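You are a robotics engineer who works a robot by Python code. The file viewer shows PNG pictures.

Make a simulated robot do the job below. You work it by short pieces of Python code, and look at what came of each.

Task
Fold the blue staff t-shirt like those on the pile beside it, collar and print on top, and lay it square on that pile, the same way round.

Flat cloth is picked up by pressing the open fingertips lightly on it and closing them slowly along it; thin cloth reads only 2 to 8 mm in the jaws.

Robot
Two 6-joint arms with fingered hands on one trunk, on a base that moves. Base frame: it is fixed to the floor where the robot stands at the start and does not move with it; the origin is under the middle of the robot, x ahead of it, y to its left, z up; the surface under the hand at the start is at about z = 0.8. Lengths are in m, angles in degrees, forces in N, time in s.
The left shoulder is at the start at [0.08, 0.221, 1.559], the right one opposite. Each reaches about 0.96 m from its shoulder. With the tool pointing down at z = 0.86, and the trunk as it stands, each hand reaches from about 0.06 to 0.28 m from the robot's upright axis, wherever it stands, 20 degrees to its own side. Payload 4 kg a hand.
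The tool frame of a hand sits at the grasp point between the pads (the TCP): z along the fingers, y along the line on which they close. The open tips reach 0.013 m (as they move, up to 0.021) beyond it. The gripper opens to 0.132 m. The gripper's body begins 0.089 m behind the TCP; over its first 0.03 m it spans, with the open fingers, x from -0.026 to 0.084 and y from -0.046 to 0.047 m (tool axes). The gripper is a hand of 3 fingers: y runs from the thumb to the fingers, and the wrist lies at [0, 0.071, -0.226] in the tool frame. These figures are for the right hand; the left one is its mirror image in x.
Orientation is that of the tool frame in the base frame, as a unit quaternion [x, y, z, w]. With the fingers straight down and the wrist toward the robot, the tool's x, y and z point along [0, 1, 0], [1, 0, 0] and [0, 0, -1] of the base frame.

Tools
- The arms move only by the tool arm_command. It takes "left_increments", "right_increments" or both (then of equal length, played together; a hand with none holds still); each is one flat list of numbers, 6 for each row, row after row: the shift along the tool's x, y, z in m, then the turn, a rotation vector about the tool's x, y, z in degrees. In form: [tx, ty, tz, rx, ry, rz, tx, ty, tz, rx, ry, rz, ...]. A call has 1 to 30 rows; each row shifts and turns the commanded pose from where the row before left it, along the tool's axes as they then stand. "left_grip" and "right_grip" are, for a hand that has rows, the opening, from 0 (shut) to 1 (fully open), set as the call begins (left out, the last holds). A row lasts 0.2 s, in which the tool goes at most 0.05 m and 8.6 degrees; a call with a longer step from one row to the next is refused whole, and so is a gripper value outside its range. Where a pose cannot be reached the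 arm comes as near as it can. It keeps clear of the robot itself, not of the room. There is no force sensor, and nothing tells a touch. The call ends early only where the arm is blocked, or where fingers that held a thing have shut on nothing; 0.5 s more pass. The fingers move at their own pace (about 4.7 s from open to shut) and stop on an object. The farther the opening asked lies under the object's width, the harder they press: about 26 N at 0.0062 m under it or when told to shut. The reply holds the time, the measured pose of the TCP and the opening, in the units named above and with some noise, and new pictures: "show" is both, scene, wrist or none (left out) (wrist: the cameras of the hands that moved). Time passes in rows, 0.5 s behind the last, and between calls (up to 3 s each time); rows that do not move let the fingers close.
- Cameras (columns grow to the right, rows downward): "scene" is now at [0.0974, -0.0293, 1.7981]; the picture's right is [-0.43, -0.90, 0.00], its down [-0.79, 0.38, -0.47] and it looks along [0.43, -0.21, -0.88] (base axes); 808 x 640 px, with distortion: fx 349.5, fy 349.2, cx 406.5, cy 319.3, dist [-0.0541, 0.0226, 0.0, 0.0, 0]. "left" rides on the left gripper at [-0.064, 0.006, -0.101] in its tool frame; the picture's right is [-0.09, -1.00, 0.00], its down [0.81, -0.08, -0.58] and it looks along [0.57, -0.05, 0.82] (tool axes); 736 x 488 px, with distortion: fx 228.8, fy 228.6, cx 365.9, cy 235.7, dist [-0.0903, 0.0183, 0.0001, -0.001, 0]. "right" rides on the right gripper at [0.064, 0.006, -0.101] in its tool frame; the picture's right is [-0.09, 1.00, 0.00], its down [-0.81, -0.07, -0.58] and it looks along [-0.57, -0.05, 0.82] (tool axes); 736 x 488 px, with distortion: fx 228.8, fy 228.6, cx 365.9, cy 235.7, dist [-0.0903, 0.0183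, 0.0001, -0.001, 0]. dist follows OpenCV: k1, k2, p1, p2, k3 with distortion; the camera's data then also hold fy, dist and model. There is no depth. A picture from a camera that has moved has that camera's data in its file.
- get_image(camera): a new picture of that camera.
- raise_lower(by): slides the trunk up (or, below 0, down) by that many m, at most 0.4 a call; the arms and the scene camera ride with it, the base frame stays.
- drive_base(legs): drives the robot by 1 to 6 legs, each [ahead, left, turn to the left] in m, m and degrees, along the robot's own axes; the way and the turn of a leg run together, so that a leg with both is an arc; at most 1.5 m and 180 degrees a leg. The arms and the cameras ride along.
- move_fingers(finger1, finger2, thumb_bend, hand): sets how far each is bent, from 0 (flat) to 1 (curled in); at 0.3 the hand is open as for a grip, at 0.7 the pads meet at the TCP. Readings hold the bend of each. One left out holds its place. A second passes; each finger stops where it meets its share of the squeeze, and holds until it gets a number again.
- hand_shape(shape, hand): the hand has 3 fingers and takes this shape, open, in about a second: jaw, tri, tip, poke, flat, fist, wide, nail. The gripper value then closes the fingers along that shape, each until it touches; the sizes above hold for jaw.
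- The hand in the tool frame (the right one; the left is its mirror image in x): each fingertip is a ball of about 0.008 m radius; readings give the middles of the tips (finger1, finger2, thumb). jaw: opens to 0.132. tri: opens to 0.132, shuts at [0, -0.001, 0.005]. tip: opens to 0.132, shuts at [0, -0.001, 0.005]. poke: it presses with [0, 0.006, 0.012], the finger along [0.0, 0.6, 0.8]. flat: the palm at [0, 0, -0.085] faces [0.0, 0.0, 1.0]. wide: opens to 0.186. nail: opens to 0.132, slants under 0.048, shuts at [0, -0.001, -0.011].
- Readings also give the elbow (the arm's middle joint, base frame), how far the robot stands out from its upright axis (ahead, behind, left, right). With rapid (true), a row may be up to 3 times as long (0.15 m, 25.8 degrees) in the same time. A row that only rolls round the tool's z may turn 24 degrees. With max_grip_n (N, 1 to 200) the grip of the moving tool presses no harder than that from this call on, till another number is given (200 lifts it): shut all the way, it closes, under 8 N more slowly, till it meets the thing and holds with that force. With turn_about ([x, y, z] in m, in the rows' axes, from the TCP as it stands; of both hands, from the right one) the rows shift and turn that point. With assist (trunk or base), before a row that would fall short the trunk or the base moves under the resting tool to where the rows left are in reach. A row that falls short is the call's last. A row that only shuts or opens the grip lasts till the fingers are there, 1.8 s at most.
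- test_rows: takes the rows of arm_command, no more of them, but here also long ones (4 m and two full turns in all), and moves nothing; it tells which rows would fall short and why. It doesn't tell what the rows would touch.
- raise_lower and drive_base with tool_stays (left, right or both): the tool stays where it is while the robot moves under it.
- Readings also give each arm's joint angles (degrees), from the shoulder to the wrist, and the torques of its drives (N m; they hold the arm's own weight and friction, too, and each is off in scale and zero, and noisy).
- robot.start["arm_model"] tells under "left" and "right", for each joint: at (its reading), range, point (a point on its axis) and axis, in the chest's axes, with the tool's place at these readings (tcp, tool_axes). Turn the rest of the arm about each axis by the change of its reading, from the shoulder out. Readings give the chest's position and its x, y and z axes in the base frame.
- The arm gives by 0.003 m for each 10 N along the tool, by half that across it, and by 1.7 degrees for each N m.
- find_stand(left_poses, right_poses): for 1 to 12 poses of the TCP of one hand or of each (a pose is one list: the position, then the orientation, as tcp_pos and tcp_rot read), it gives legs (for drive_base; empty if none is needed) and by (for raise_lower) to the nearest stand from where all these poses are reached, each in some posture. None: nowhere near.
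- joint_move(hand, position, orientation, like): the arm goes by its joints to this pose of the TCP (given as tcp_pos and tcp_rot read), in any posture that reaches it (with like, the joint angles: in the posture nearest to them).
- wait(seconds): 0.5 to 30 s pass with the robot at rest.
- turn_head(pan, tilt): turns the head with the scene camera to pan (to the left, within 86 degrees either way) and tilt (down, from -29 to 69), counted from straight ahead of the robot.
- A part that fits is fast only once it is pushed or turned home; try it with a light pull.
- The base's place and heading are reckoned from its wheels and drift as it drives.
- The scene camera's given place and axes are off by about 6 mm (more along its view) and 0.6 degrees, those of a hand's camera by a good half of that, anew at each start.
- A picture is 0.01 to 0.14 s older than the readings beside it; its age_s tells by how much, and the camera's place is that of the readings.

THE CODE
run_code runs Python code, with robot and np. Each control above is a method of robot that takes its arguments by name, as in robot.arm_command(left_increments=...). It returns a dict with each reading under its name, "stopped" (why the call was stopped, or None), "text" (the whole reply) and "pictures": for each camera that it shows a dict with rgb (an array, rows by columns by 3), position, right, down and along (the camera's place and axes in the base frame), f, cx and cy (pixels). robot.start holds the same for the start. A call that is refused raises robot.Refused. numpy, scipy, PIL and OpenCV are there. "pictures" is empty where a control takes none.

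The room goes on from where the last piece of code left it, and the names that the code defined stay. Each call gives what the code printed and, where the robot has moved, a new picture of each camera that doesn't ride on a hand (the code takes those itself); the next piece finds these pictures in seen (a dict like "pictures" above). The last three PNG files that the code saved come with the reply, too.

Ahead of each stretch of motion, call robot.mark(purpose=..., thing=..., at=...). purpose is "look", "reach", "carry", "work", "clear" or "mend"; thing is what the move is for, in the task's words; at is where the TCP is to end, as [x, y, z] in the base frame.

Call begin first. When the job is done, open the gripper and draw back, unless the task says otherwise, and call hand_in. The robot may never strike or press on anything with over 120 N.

Request:
begin()

```text
The code runs in /workdir/runs/start0.
time_s: 0.0
left_tcp_pos: [0.6004, 0.221, 0.9424]
left_tcp_rot: [0.707, 0.707, 0.0, 0.0]
left_width: 0.132
left_shape: jaw
left_bend: [0.3, 0.3, 0.3]
left_fingertips: [[-0.0114, 0.0744, 0.0048], [0.0116, 0.0743, 0.0057], [0.0002, -0.0751, 0.0037]]
left_joint angles: [0.0, 38.8, 0.0, 37.2, 0.0, -115.8, 0.0]
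left_joint torques: [0.31, 16.85, 0.37, 6.49, 0.03, -0.6, -0.16]
left_elbow: [0.345, 0.221, 1.29]
right_tcp_pos: [0.6001, -0.2207, 0.9426]
right_tcp_rot: [0.708, 0.706, 0.001, -0.002]
right_width: 0.132
right_shape: jaw
right_bend: [0.3, 0.3, 0.3]
right_fingertips: [[0.012, 0.0741, 0.0052], [-0.0124, 0.0737, 0.005], [0.0008, -0.0751, 0.0042]]
right_joint angles: [0.1, 38.8, 0.0, 37.2, 0.2, -115.9, -0.1]
right_joint torques: [-1.12, 19.34, 1.32, 6.24, 0.28, -0.56, -0.24]
right_elbow: [0.344, -0.221, 1.29]
trunk travel left (down, up): [-0.811, 0.029]
robot x, y, heading: [0.0011, 0.0012, -0.0]
stands out: [0.73, 0.29, 0.29, 0.29]
chest position: [0.0056, 0.0, 1.5586]
chest axes: [[1.0, 0.0, -0.0036], [0.0, 1.0, 0.0], [0.0036, 0.0, 1.0]]
head pan, tilt: [-25.6, 61.6]
at 0 s; pictures: scene
```

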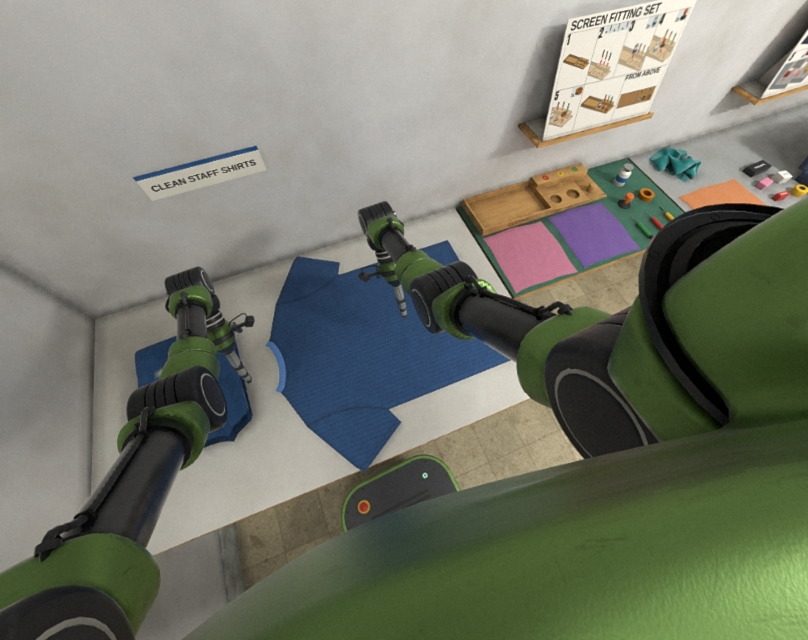

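```python
from PIL import Image
import cv2, json
print(robot.start.keys())
print(robot.start['text'])
print(robot.start['arm_model'])
for c in ['scene','left','right']:
    r=robot.get_image(camera=c)
    p=r['pictures'][c]
    print(c,{k:v for k,v in p.items() if k!='rgb'})
    globals()['p0_'+c]=p
    im=Image.fromarray(p['rgb'])
    im.resize((im.width*2,im.height*2),Image.LANCZOS).save(f'{c}0.png')
```

```text
dict_keys(['stopped', 'text', 'time_s', 'left_tcp_pos', 'left_tcp_rot', 'left_width', 'left_shape', 'left_bend', 'left_fingertips', 'left_joint angles', 'left_joint torques', 'left_elbow', 'right_tcp_pos', 'right_tcp_rot', 'right_width', 'right_shape', 'right_bend', 'right_fingertips', 'right_joint angles', 'right_joint torques', 'right_elbow', 'trunk travel left (down, up)', 'robot x, y, heading', 'stands out', 'chest position', 'chest axes', 'head pan, tilt', 'pictures', 'arm_model'])
time_s: 0.0
left_tcp_pos: [0.6004, 0.221, 0.9424]
left_tcp_rot: [0.707, 0.707, 0.0, 0.0]
left_width: 0.132
left_shape: jaw
left_bend: [0.3, 0.3, 0.3]
left_fingertips: [[-0.0114, 0.0744, 0.0048], [0.0116, 0.0743, 0.0057], [0.0002, -0.0751, 0.0037]]
left_joint angles: [0.0, 38.8, 0.0, 37.2, 0.0, -115.8, 0.0]
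left_joint torques: [0.31, 16.85, 0.37, 6.49, 0.03, -0.6, -0.16]
left_elbow: [0.345, 0.221, 1.29]
right_tcp_pos: [0.6001, -0.2207, 0.9426]
right_tcp_rot: [0.708, 0.706, 0.001, -0.002]
right_width: 0.132
right_shape: jaw
right_bend: [0.3, 0.3, 0.3]
right_fingertips: [[0.012, 0.0741, 0.0052], [-0.0124, 0.0737, 0.005], [0.0008, -0.0751, 0.0042]]
right_joint angles: [0.1, 38.8, 0.0, 37.2, 0.2, -115.9, -0.1]
right_joint torques: [-1.12, 19.34, 1.32, 6.24, 0.28, -0.56, -0.24]
right_elbow: [0.344, -0.221, 1.29]
trunk travel left (down, up): [-0.811, 0.029]
robot x, y, heading: [0.0011, 0.0012, -0.0]
stands out: [0.73, 0.29, 0.29, 0.29]
chest position: [0.0056, 0.0, 1.5586]
chest axes: [[1.0, 0.0, -0.0036], [0.0, 1.0, 0.0], [0.0036, 0.0, 1.0]]
head pan, tilt: [-25.6, 61.6]
{'left': {'at': [0.01, 38.8, 0.0, 37.16, 0.0, -115.8, 0.02], 'range': [[-107.0, 107.0], [-66.0, 124.0], [0.0, 0.0], [2.0, 147.0], [-164.0, 164.0], [-115.0, 115.0], [-172.0, 172.0]], 'point': [[0.074, 0.2209, 0.104], [0.0744, 0.2209, 0.0004], [0.1452, 0.2209, -0.087], [0.3399, 0.2209, -0.2671], [0.4371, 0.2209, -0.3302], [0.6629, 0.221, -0.3858], [0.6182, 0.221, -0.4397]], 'axis': [[-0.0036, 0.0, 1.0], [0.0002, -1.0, 0.0], [0.0, 0.0, 0.0], [0.0002, -1.0, 0.0], [-0.971, -0.0002, 0.2392], [0.0002, -1.0, 0.0], [0.6379, 0.0001, 0.7701]], 'slides': [False, False, False, False, False, False, False], 'tcp': [0.5936, 0.221, -0.6118], 'tool_axes': [[-0.0005, 1.0, 0.0002], [1.0, 0.0005, 0.0063], [0.0063, 0.0002, -1.0]]}, 'right': {'at': [0.07, 38.78, 0.0, 37.22, 0.15, -115.93, -0.07], 'range': [[-107.0, 107.0], [-66.0, 124.0], [0.0, 0.0], [2.0, 147.0], [-164.0, 164.0], [-115.0, 115.0], [-172.0, 172.0]], 'point': [[0.074, -0.2208, 0.104], [0.0744, -0.2208, 0.0004], [0.1452, -0.2209, -0.087], [0.3398, -0.2211, -0.2672], [0.437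, -0.2213, -0.3302], [0.6629, -0.2215, -0.3856], [0.6182, -0.2213, -0.4394]], 'axis': [[0.0036, 0.0, -1.0], [-0.0012, -1.0, 0.0], [0.0, 0.0, 0.0], [-0.0012, -1.0, 0.0], [0.9712, -0.0012, -0.2384], [-0.0019, -1.0, -0.0026], [-0.639, 0.0032, -0.7692]], 'slides': [False, False, False, False, False, False, False], 'tcp': [0.5933, -0.2207, -0.6116], 'tool_axes': [[0.0009, 1.0, 0.0034], [1.0, -0.0009, 0.0049], [0.0049, 0.0034, -1.0]]}}
scene {'position': array([ 0.0974, -0.0293,  1.7981]), 'right': array([-0.4322, -0.9018,  0.0015]), 'down': array([-0.7947,  0.3801, -0.4732]), 'along': array([ 0.4261, -0.2057, -0.8809]), 'f': 349.5, 'cx': 406.5, 'cy': 319.3, 'fy': 349.2, 'dist': array([-0.0541,  0.0226,  0.    ,  0.    ,  0.    ]), 'model': 'radial', 'age_s': 0.036}
left {'position': array([0.6066, 0.1574, 1.0439]), 'right': array([-0.9959, -0.0914,  0.0018]), 'down': array([-0.0736,  0.8143,  0.5757]), 'along': array([-0.0541,  0.5732, -0.8177]), 'f': 228.8, 'cx': 365.9, 'cy': 235.7, 'fy': 228.6, 'dist': array([-0.0903,  0.0183,  0.0001, -0.001 ,  0.    ]), 'model': 'radial', 'age_s': 0.033}
right {'position': array([ 0.6053, -0.1568,  1.0438]), 'right': array([ 0.9954, -0.0954, -0.0035]), 'down': array([-0.0763, -0.8163,  0.5725]), 'along': array([-0.0575, -0.5697, -0.8199]), 'f': 228.8, 'cx': 365.9, 'cy': 235.7, 'fy': 228.6, 'dist': array([-0.0903,  0.0183,  0.0001, -0.001 ,  0.    ]), 'model': 'radial', 'age_s': 0.021}
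at 0 s; pictures: scene0.png, left0.png, right0.png
```

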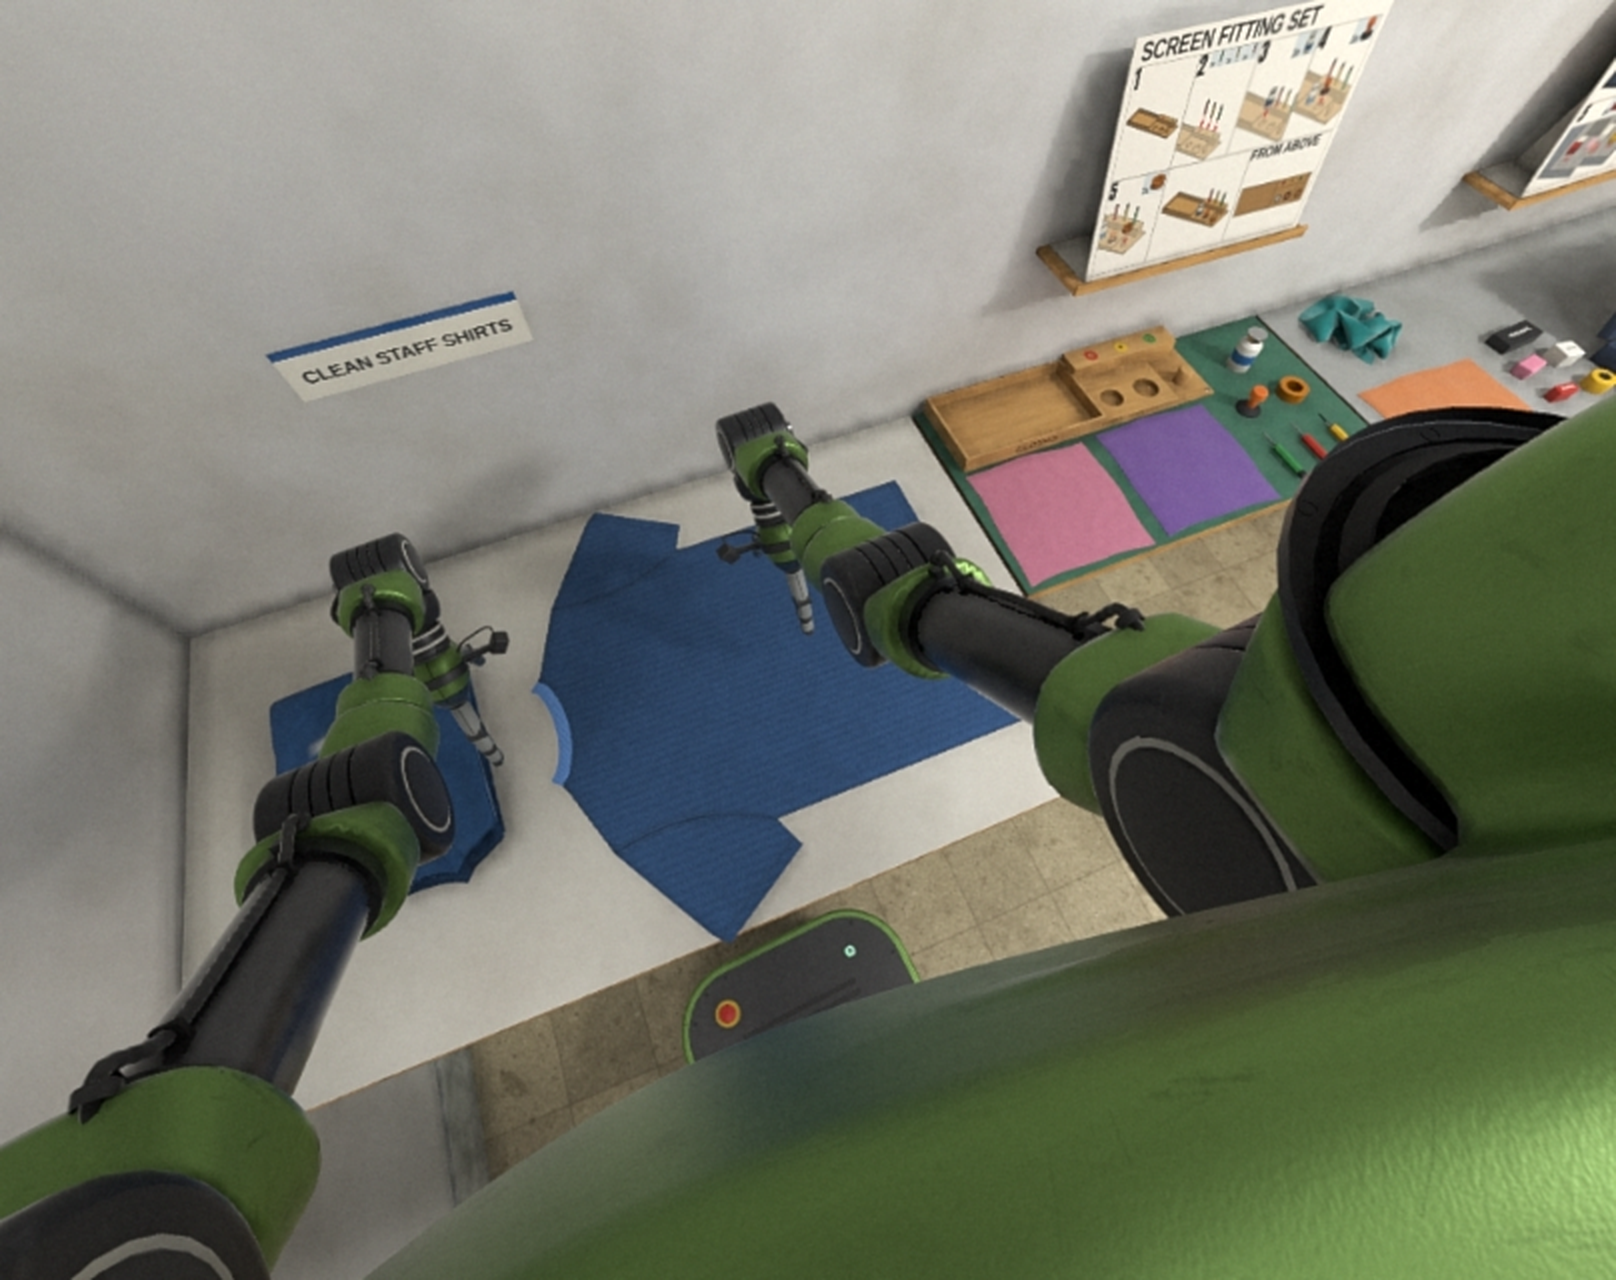

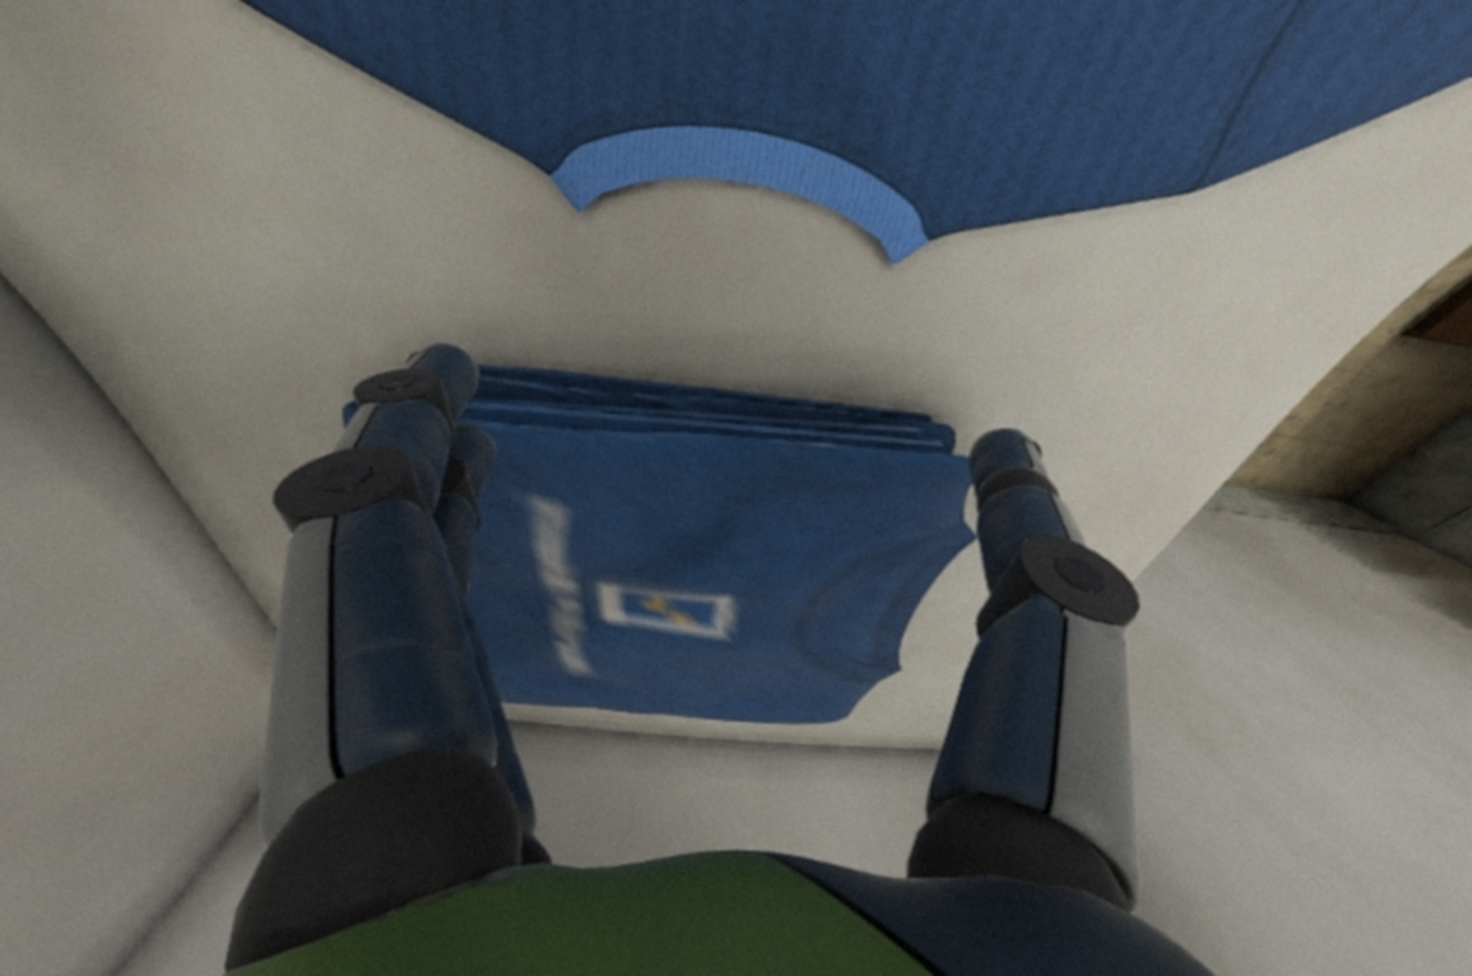

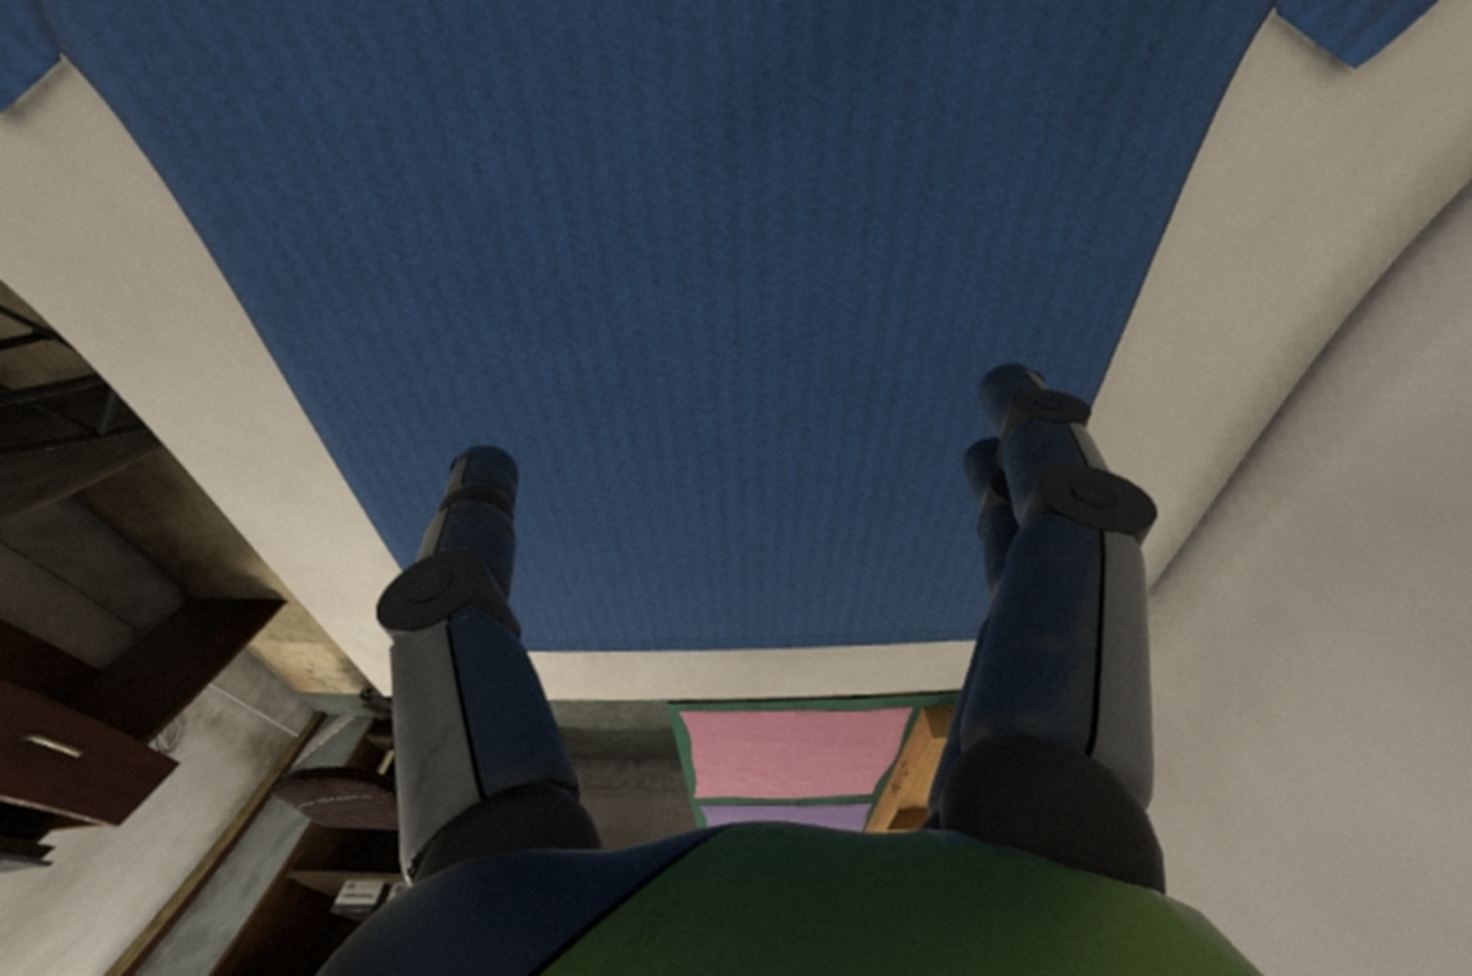

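```python
from scipy.spatial.transform import Rotation as Rot
def camKD(p):
    K=np.array([[p['f'],0,p['cx']],[0,p.get('fy',p['f']),p['cy']],[0,0,1.]])
    return K,np.array(p['dist'],float)
def camR(p):
    R=np.array([p['right'],p['down'],p['along']],float)
    u,s,vt=np.linalg.svd(R); return u@vt
def proj(p,P):
    P=np.atleast_2d(np.array(P,float)); R=camR(p); K,D=camKD(p)
    c=(P-np.array(p['position']))@R.T
    x=c[:,0]/c[:,2]; y=c[:,1]/c[:,2]; r2=x*x+y*y
    k=1+D[0]*r2+D[1]*r2**2+D[4]*r2**3
    xd=x*k+2*D[2]*x*y+D[3]*(r2+2*x*x); yd=y*k+D[2]*(r2+2*y*y)+2*D[3]*x*y
    uv=np.stack([K[0,0]*xd+K[0,2],K[1,1]*yd+K[1,2]],1)
    uv[c[:,2]<=0.01]=-1e4
    return uv
def ray(p,uv):
    K,D=camKD(p)
    n=cv2.undistortPointsIter(np.array(uv,float).reshape(-1,1,2),K,D,None,None,(3,100,1e-9)).reshape(-1,2)
    d=np.c_[n,np.ones(len(n))]@camR(p)
    return d/np.linalg.norm(d,axis=1,keepdims=True)
def onz(p,uv,z):
    d=ray(p,uv); o=np.array(p['position'])
    return o+d*((z-o[2])/d[:,2])[:,None]
def tri(ps,uvs):
    A=np.zeros((3,3));b=np.zeros(3);L=[]
    for p,uv in zip(ps,uvs):
        d=ray(p,[uv])[0];o=np.array(p['position']);M=np.eye(3)-np.outer(d,d);A+=M;b+=M@o;L.append((M,o))
    X=np.linalg.solve(A,b)
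    return X,[np.linalg.norm(M@(X-o)) for M,o in L]
def ortho(p,z,xr=(0.15,1.0),yr=(-0.7,0.75),s=1000,grid=True,gain=1.0):
    xs=np.arange(xr[1],xr[0],-1/s); ys=np.arange(yr[1],yr[0],-1/s)
    Y,X=np.meshgrid(ys,xs)
    uv=proj(p,np.c_[X.ravel(),Y.ravel(),np.full(X.size,z)]).reshape(*X.shape,2).astype(np.float32)
    im=cv2.remap(p['rgb'],uv[...,0],uv[...,1],cv2.INTER_CUBIC)
    im=np.clip(im*gain,0,255).astype(np.uint8)
    if grid:
        ov=im.copy()
        for x in np.arange(np.ceil(xr[0]*10)/10,xr[1],0.1):
            r=int(round((xr[1]-x)*s)); cv2.line(ov,(0,r),(im.shape[1],r),(255,255,0),1); cv2.putText(im,f'{x:.1f}',(2,r-2),0,0.5,(255,0,0),1);cv2.putText(ov,f'{x:.1f}',(2,r-2),0,0.5,(255,0,0),1)
        for y in np.arange(np.ceil(yr[0]*10)/10,yr[1],0.1):
            c=int(round((yr[1]-y)*s)); cv2.line(ov,(c,0),(c,im.shape[0]),(255,255,0),1); cv2.putText(im,f'{y:.1f}',(c+2,14),0,0.5,(255,0,0),1);cv2.putText(ov,f'{y:.1f}',(c+2,14),0,0.5,(255,0,0),1)
        im=cv2.addWeighted(im,0.7,ov,0.3,0)
    return im
def save(im,n): Image.fromarray(im).save(n)
h=lambda u,v:((u-0.5)/2,(v-0.5)/2)
print(tri([p0_scene,p0_left],[h(532,689),h(582,210)]))
print(tri([p0_scene,p0_left],[h(553,781),h(895,263)]))
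print(tri([p0_scene,p0_right],[h(779,819),h(62,54)]))
print(tri([p0_scene,p0_right],[h(677,549),h(1274,8)]))
print(tri([p0_scene,p0_right],[h(679,525),h(1355,68)]))
save(ortho(p0_scene,0.8,gain=1.3),'o_s.png');save(ortho(p0_left,0.8,gain=1.5),'o_l.png');save(ortho(p0_right,0.8,gain=1.5),'o_r.png')
```

```text
(array([0.66692724, 0.17329594, 0.83731295]), [np.float64(0.005631363284122448), np.float64(0.005631363284122524)])
(array([0.52566148, 0.18688881, 0.81362976]), [np.float64(0.003437687365666109), np.float64(0.003437687365666042)])
(array([ 0.33679316, -0.08994345,  0.80734838]), [np.float64(0.0013827969236119373), np.float64(0.0013827969236119056)])
(array([ 0.83636091, -0.12107188,  0.80064001]), [np.float64(0.00671075775710883), np.float64(0.006710757757108894)])
(array([ 0.90699887, -0.14395647,  0.77516225]), [np.float64(0.005951273822466802), np.float64(0.005951273822466931)])
at 0 s; pictures: o_s.png, o_l.png, o_r.png
```

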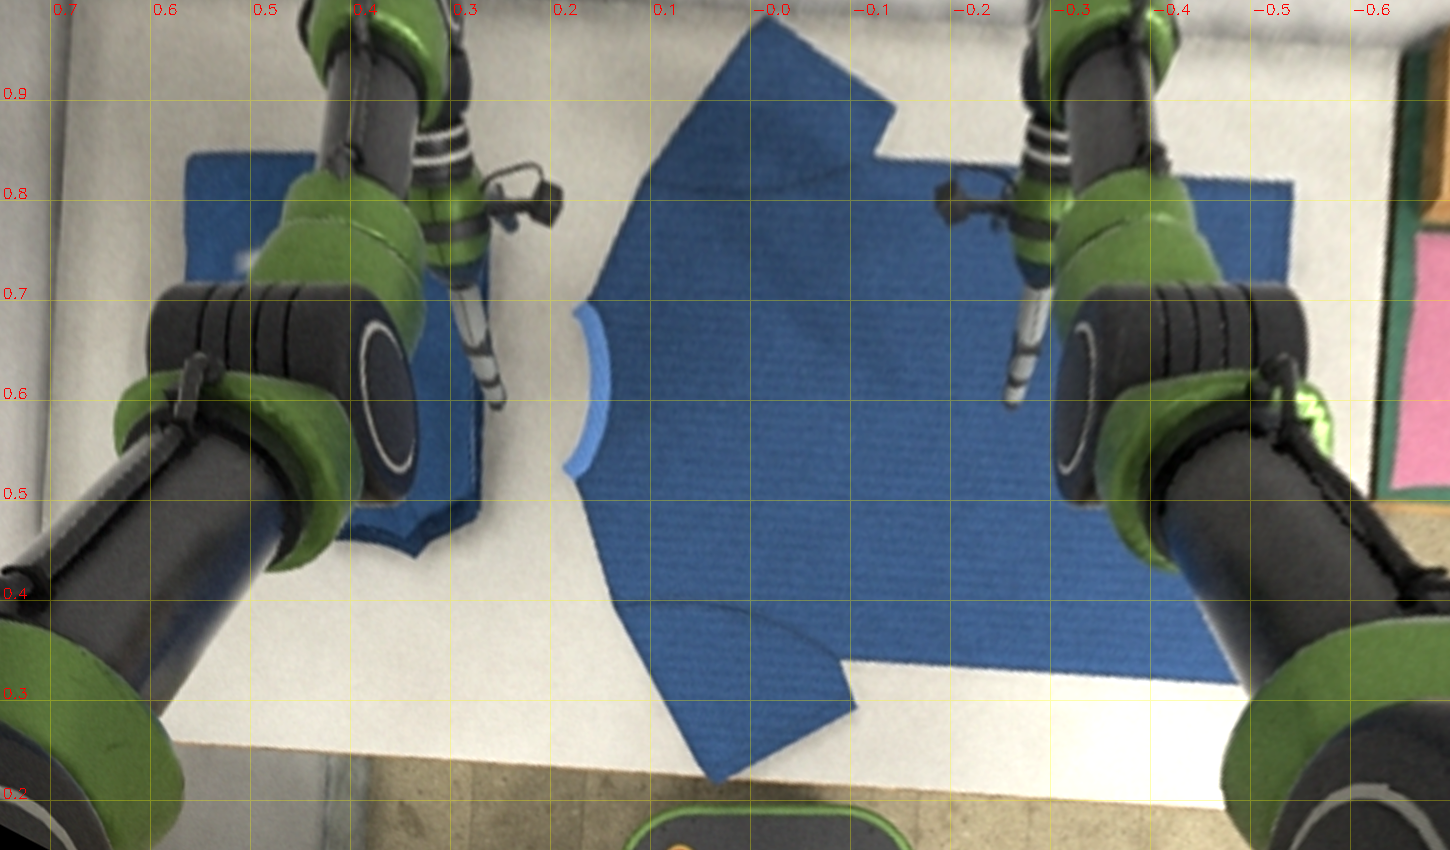

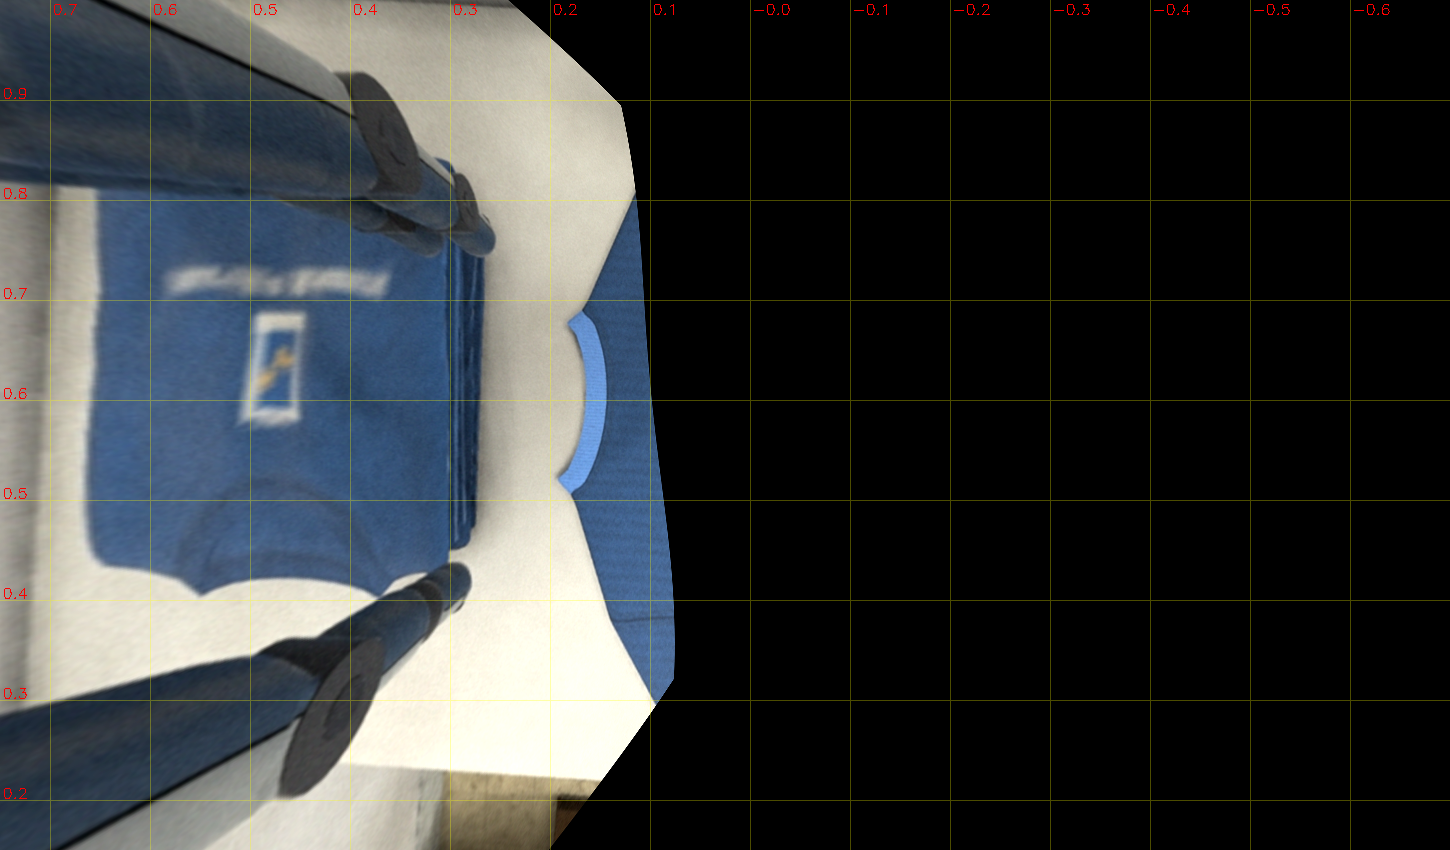

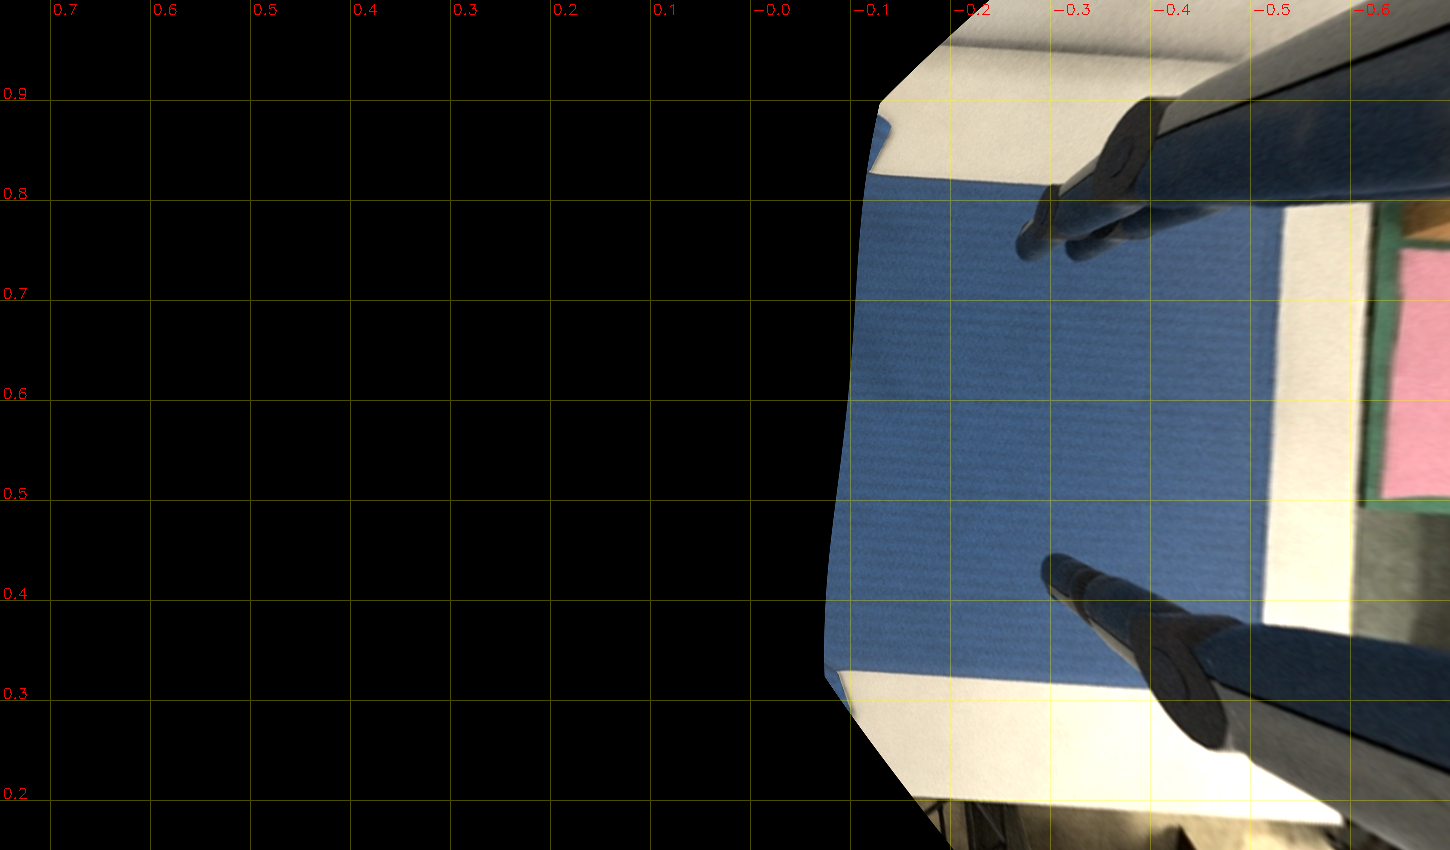

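```python
AM=robot.start['arm_model']
def fk_chest(side,q,allpts=False):
    m=AM[side]; T=np.eye(4); pts=[]
    for i in range(7):
        p=np.array(m['point'][i]); pts.append(T[:3,:3]@p+T[:3,3])
        a=np.array(m['axis'][i],float)
        if np.linalg.norm(a)<0.5: continue
        a/=np.linalg.norm(a); R=Rot.from_rotvec(a*np.radians(q[i]-m['at'][i])).as_matrix()
        Ti=np.eye(4);Ti[:3,:3]=R;Ti[:3,3]=p-R@p; T=T@Ti
    R0=np.array(m['tool_axes']).T; u,s,vt=np.linalg.svd(R0); R0=u@vt
    P=T[:3,:3]@np.array(m['tcp'])+T[:3,3]; R=T[:3,:3]@R0
    return (P,R,pts) if allpts else (P,R)
CH0=np.array(robot.start['chest position']); CA0=np.array(robot.start['chest axes']).T
def chest(stand):
    x,y,hd,dz=stand; Rz=Rot.from_euler('z',hd,degrees=True).as_matrix()
    return Rz@np.array([CH0[0],CH0[1],CH0[2]+dz])+np.array([x,y,0]), Rz@CA0
print(fk_chest('left',robot.start['left_joint angles'])[0]@CA0.T+CH0, robot.start['left_tcp_pos'])
from scipy.optimize import least_squares
IDX=[0,1,3,4,5,6]
def ik(side,P,R,stand,q0):
    c,A=chest(stand); Pl=A.T@(np.array(P)-c); Rl=A.T@R
    rg=np.array(AM[side]['range'])[IDX]
    def f(x):
        q=np.zeros(7);q[IDX]=x; p,r=fk_chest(side,q)
        return np.r_[(p-Pl)*1000,Rot.from_matrix(r@Rl.T).as_rotvec()*200]
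    x0=np.clip(np.array(q0)[IDX],rg[:,0]+.01,rg[:,1]-.01)
    s=least_squares(f,x0,bounds=(rg[:,0],rg[:,1]),max_nfev=60)
    q=np.zeros(7);q[IDX]=s.x
    pts=[A@p+c for p in fk_chest(side,q,True)[2]]
    return q,np.linalg.norm(s.fun),pts
R0=np.array([[0,1,0],[1,0,0],[0,0,-1.]]).T
def ori(psi,tilt=0,tdir=0):
    # yaw psi; then fingers point 'tilt' deg from straight down toward horizontal direction tdir
    R=Rot.from_euler('z',psi,degrees=True).as_matrix()@R0
    d=np.array([np.cos(np.radians(tdir)),np.sin(np.radians(tdir)),0]); ax=np.cross([0,0,-1],d)
    return Rot.from_rotvec(ax*np.radians(tilt)).as_matrix()@R
np.set_printoptions(precision=4,suppress=True,linewidth=160)
# chest silhouette on table plane
print(onz(p0_scene,[h(620,1120),h(800,1030),h(920,985),h(1180,912),h(1450,850)],0.8))
print('base front',onz(p0_scene,[h(720,960),h(780,928),h(840,910),h(685,1030),h(915,975)],0.3))
save(ortho(p0_scene,0.8,xr=(-0.05,0.45),yr=(-0.8,0.8),gain=1.2),'o_s.png')
```

```text
[0.59723875 0.22087806 0.94483938] [0.6004, 0.221, 0.9424]
[[ 0.0877  0.232   0.8   ]
 [ 0.0826 -0.005   0.8   ]
 [ 0.0622 -0.1669  0.8   ]
 [-0.0163 -0.5303  0.8   ]
 [-0.1241 -0.9379  0.8   ]]
base front [[ 0.2542  0.0972  0.3   ]
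 [ 0.2576 -0.0341  0.3   ]
 [ 0.2365 -0.158   0.3   ]
 [ 0.1686  0.204   0.3   ]
 [ 0.0644 -0.2358  0.3   ]]
at 0 s; pictures: o_s.png
```

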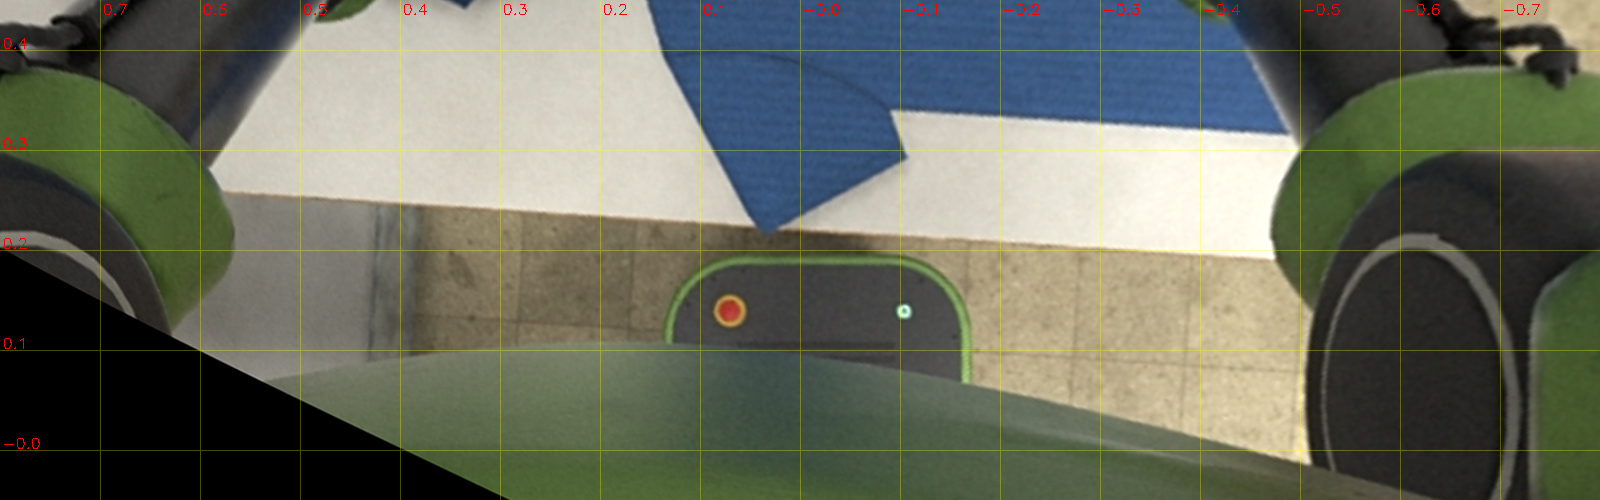

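```python
def crop(p,c,w=40,k=8,marks=None,gain=1.3):
    u,v=int(c[0]),int(c[1]); im=cv2.copyMakeBorder(p['rgb'],w,w,w,w,cv2.BORDER_CONSTANT)[v:v+2*w,u:u+2*w]
    im=cv2.resize(im,None,fx=k,fy=k,interpolation=cv2.INTER_CUBIC); im=np.clip(im*gain,0,255).astype(np.uint8)
    for m in (marks if marks is not None else []):
        x=(m[0]-(u-w)+.5)*k-.5;y=(m[1]-(v-w)+.5)*k-.5
        cv2.circle(im,(int(x),int(y)),2,(255,0,0),-1)
        if len(m)>2: cv2.circle(im,(int(x),int(y)),int(m[2]*k),(255,255,0),1)
    cv2.putText(im,f'{u-w},{v-w} x{k}',(3,14),0,.5,(0,255,0),1)
    return im
def tips(r,side):
    R=Rot.from_quat(r[side+'_tcp_rot']).as_matrix()
    return np.array(r[side+'_fingertips'])@R.T+np.array(r[side+'_tcp_pos'])
def tipmarks(p,T):
    uv=proj(p,T); d=(T-p['position'])@camR(p)[2]
    return np.c_[uv,0.008*p['f']/d]
st=robot.start
row1=[];row2=[]
for s in ['left','right']:
    T=tips(st,s); m=tipmarks(p0_scene,T); print(s,T,m)
    row1.append(crop(p0_scene,m[2],20,10,m))
    p=globals()['p0_'+s]; m=tipmarks(p,T)
    row2+= [crop(p,m[2],40,5,m,2.2),crop(p,m[:2].mean(0),40,5,m,2.2)]
row1+=[np.zeros_like(row1[0])]*2
save(np.vstack([np.hstack(row1),np.hstack(row2)]),'c.png')
```

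```text
left [[0.6748 0.2096 0.9376]
 [0.6747 0.2326 0.9367]
 [0.5253 0.2212 0.9387]] [[237.8451 333.4363   2.9278]
 [229.8097 336.8328   2.9401]
 [246.2338 382.173    3.149 ]]
right [[ 0.6742 -0.2089  0.9373]
 [ 0.6738 -0.2333  0.9374]
 [ 0.525  -0.2197  0.9385]] [[376.7702 279.3006   2.6858]
 [384.3162 276.4941   2.6736]
 [401.3468 317.3627   2.857 ]]
at 0 s; pictures: c.png
```

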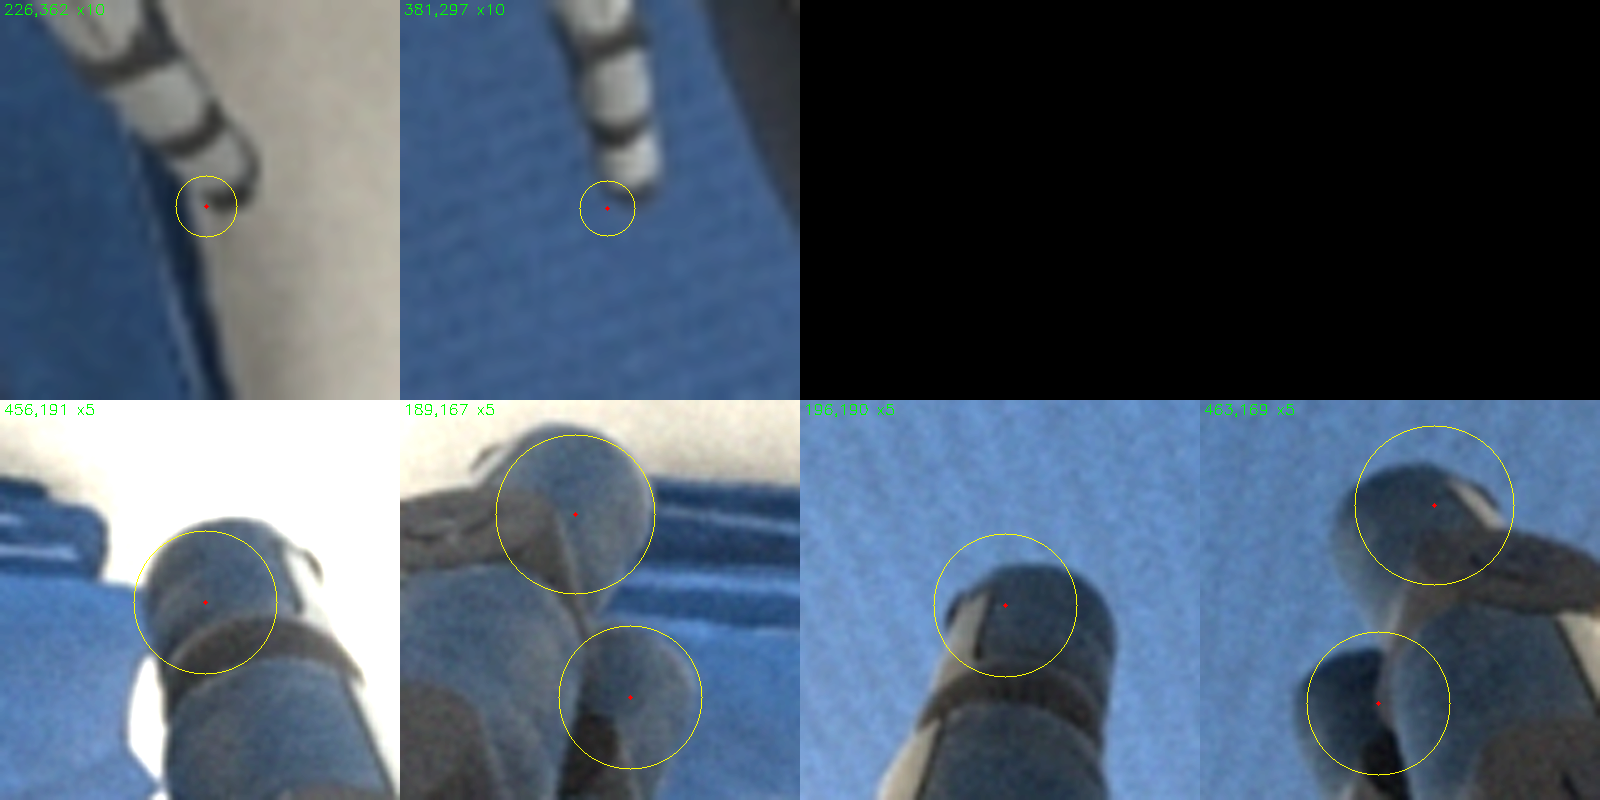

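```python
def subpix(p,uv,win=4):
    g=p['rgb'][...,0].astype(np.float32)
    c=np.array([[uv]],np.float32)
    cv2.cornerSubPix(g,c,(win,win),(-1,-1),(3,50,0.001))
    return c[0,0].astype(float)
F={'colF':h(532,689),'colN':h(553,781),'apN':h(779,819),'apF':h(677,549),'slF2':h(679,525),'slN2':h(802,845),'slF1':h(595,513),'slN1':h(729,942),'hemF':h(895,480),'shN':h(614,850),'shF':h(552,608),'nkF':h(540,682),'nkN':h(565,787)}
FL={'colF':h(582,210),'colN':h(895,263),'nkF':h(551,175),'nkN':h(930,239),'shN':h(1198,190)}
FR={'apN':h(62,54),'apF':h(1274,8),'slF2':h(1355,68)}
ims=[]
for p,D in [(p0_scene,F),(p0_left,FL),(p0_right,FR)]:
    for k,uv in D.items():
        im=crop(p,uv,10,10,[uv],1.4); cv2.putText(im,k,(3,190),0,.5,(255,255,0),1); ims.append(im)
while len(ims)%7: ims.append(np.zeros_like(ims[0]))
save(np.vstack([np.hstack(ims[i:i+7]) for i in range(0,len(ims),7)]),'c.png')
```

```text
at 0 s; pictures: c.png
```

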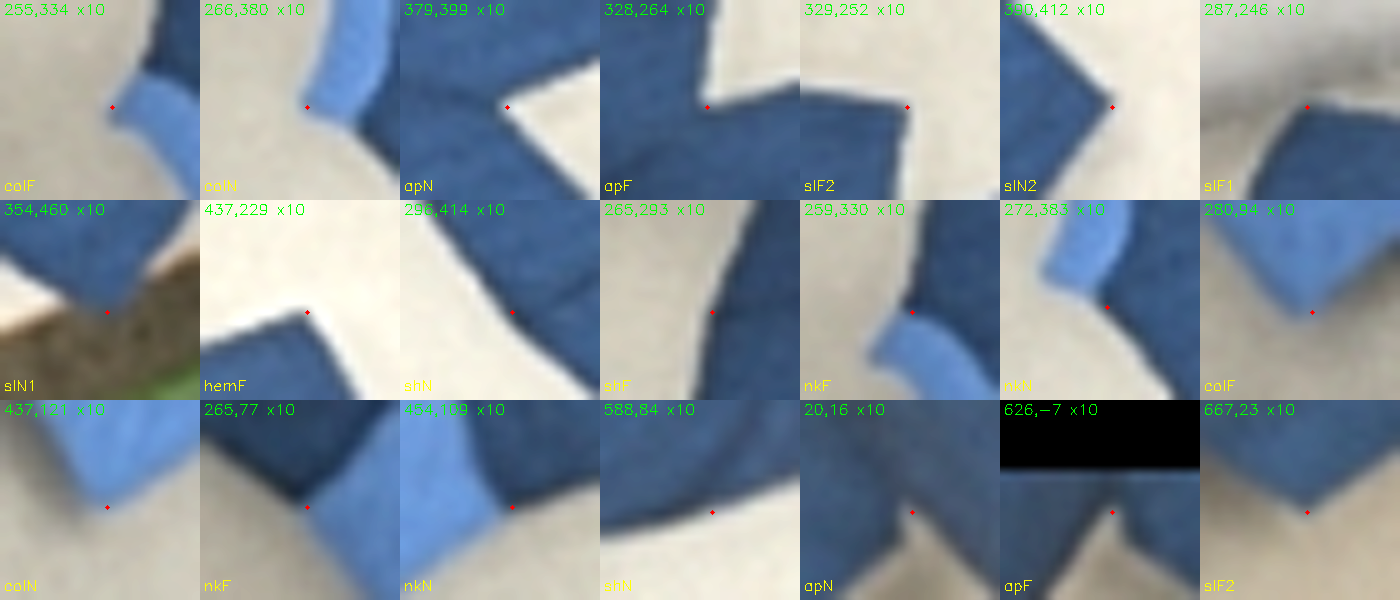

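```python
def adj(D,k,du,dv): D[k]=(D[k][0]+du,D[k][1]+dv)
adj(F,'colF',-.7,1.2);adj(F,'colN',-.6,.5);adj(F,'apN',-.7,-.5);adj(F,'apF',-.3,0);adj(F,'slF2',.3,-.2);adj(F,'slN2',.4,-.6);adj(F,'slF1',0,-.7);adj(F,'slN1',-.2,.7);adj(F,'nkF',-.8,0);adj(F,'nkN',-1.4,-1.0)
adj(FL,'colF',-1,1.2);adj(FL,'colN',-.5,1);adj(FL,'nkF',-.5,0);adj(FL,'nkN',-.5,.5);adj(FL,'shN',-2,0)
adj(FR,'apN',-.7,-.5);adj(FR,'apF',0,-.5)
CAL={c:np.zeros(6) for c in ['scene','left','right']}
def corr(p,c,d=None):
    d=CAL[c] if d is None else d
    R=camR(p); q=dict(p); q['position']=np.array(p['position'])+R.T@d[:3]
    R2=Rot.from_rotvec(np.radians(d[3:])).as_matrix()@R
    q['right'],q['down'],q['along']=R2; return q
TL=tips(st,'left');TR=tips(st,'right')
KNOWN=[('scene',p0_scene,(248.6,379.9),TL[2],.7),('scene',p0_scene,(403.6,314.6),TR[2],.7),
 ('left',p0_left,(500.8,230),TL[2],2),('left',p0_left,(222.2,188.2),TL[0],2),('left',p0_left,(233,227.8),TL[1],2),
 ('right',p0_right,(243,237.6),TR[2],2),('right',p0_right,(505,197.6),TR[0],2),('right',p0_right,(495.6,232.6),TR[1],2)]
OBS=[('scene',p0_scene,F[k],k,.5) for k in F]+[('left',p0_left,FL[k],k,1) for k in FL]+[('right',p0_right,FR[k],k,1) for k in FR]
def bundle(OBS,KNOWN,zs=0.002):
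    names=sorted({o[3] for o in OBS}); cams=['scene','left','right']
    X0={}
    for o in OBS: X0.setdefault(o[3],onz(o[1],[o[2]],0.8)[0])
    x0=np.r_[np.zeros(18),0.8,np.concatenate([X0[n] for n in names])]
    def f(x):
        d={c:x[6*i:6*i+6] for i,c in enumerate(cams)}; z=x[18]; X={n:x[19+3*i:22+3*i] for i,n in enumerate(names)}; r=[]
        for c,p,uv,P,s in KNOWN: r+=list((proj(corr(p,c,d[c]),P)[0]-uv)/s)
        for c,p,uv,n,s in OBS: r+=list((proj(corr(p,c,d[c]),X[n])[0]-uv)/s)
        for n in names: r.append((X[n][2]-z)/(0.01 if n.startswith(('col','P')) else zs)*(0 if n.startswith('P') else 1))
        r+=list(d['scene']/[.004,.004,.007,.4,.4,.4])+list(d['left']/[.0025,.0025,.004,.25,.25,.25])+list(d['right']/[.0025,.0025,.004,.25,.25,.25])
        return np.array(r)
    s=least_squares(f,x0,x_scale=np.r_[np.tile([.003]*3+[.3]*3,3),np.full(len(x0)-18,.003)])
    cov=np.linalg.pinv(s.jac.T@s.jac)
    print('cost',s.cost,'z',s.x[18],'+-',cov[18,18]**.5)
    return {c:s.x[6*i:6*i+6] for i,c in enumerate(cams)},{n:s.x[19+3*i:22+3*i] for i,n in enumerate(names)},s
CAL,X,s=bundle(OBS,KNOWN)
print(CAL)
for n in X: print(n,X[n])
```

```text
cost 8.28152708721425 z 0.8063582080723127 +- 0.0020200121928835367
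{'scene': array([-0.0026, -0.0007,  0.005 ,  0.5803,  0.1803, -0.0762]), 'left': array([-0.0006, -0.0001,  0.003 ,  0.0487,  0.0897, -0.0897]), 'right': array([-0.0011, -0.0024, -0.0054, -0.1445, -0.1324, -0.237 ])}
apF [ 0.8276 -0.1134  0.8062]
apN [ 0.3338 -0.0812  0.8061]
colF [0.6742 0.1841 0.8089]
colN [0.5232 0.1946 0.8034]
hemF [ 0.7996 -0.5249  0.8064]
nkF [0.6872 0.1696 0.8061]
nkN [0.5106 0.181  0.8067]
shF [0.8075 0.1131 0.8064]
shN [0.3897 0.1422 0.8073]
slF1 [ 0.9683 -0.0105  0.8064]
slF2 [ 0.8733 -0.1363  0.8058]
slN1 [0.2108 0.0447 0.8064]
slN2 [ 0.2857 -0.098   0.8064]
at 0 s; pictures: none, as the robot has not moved
```

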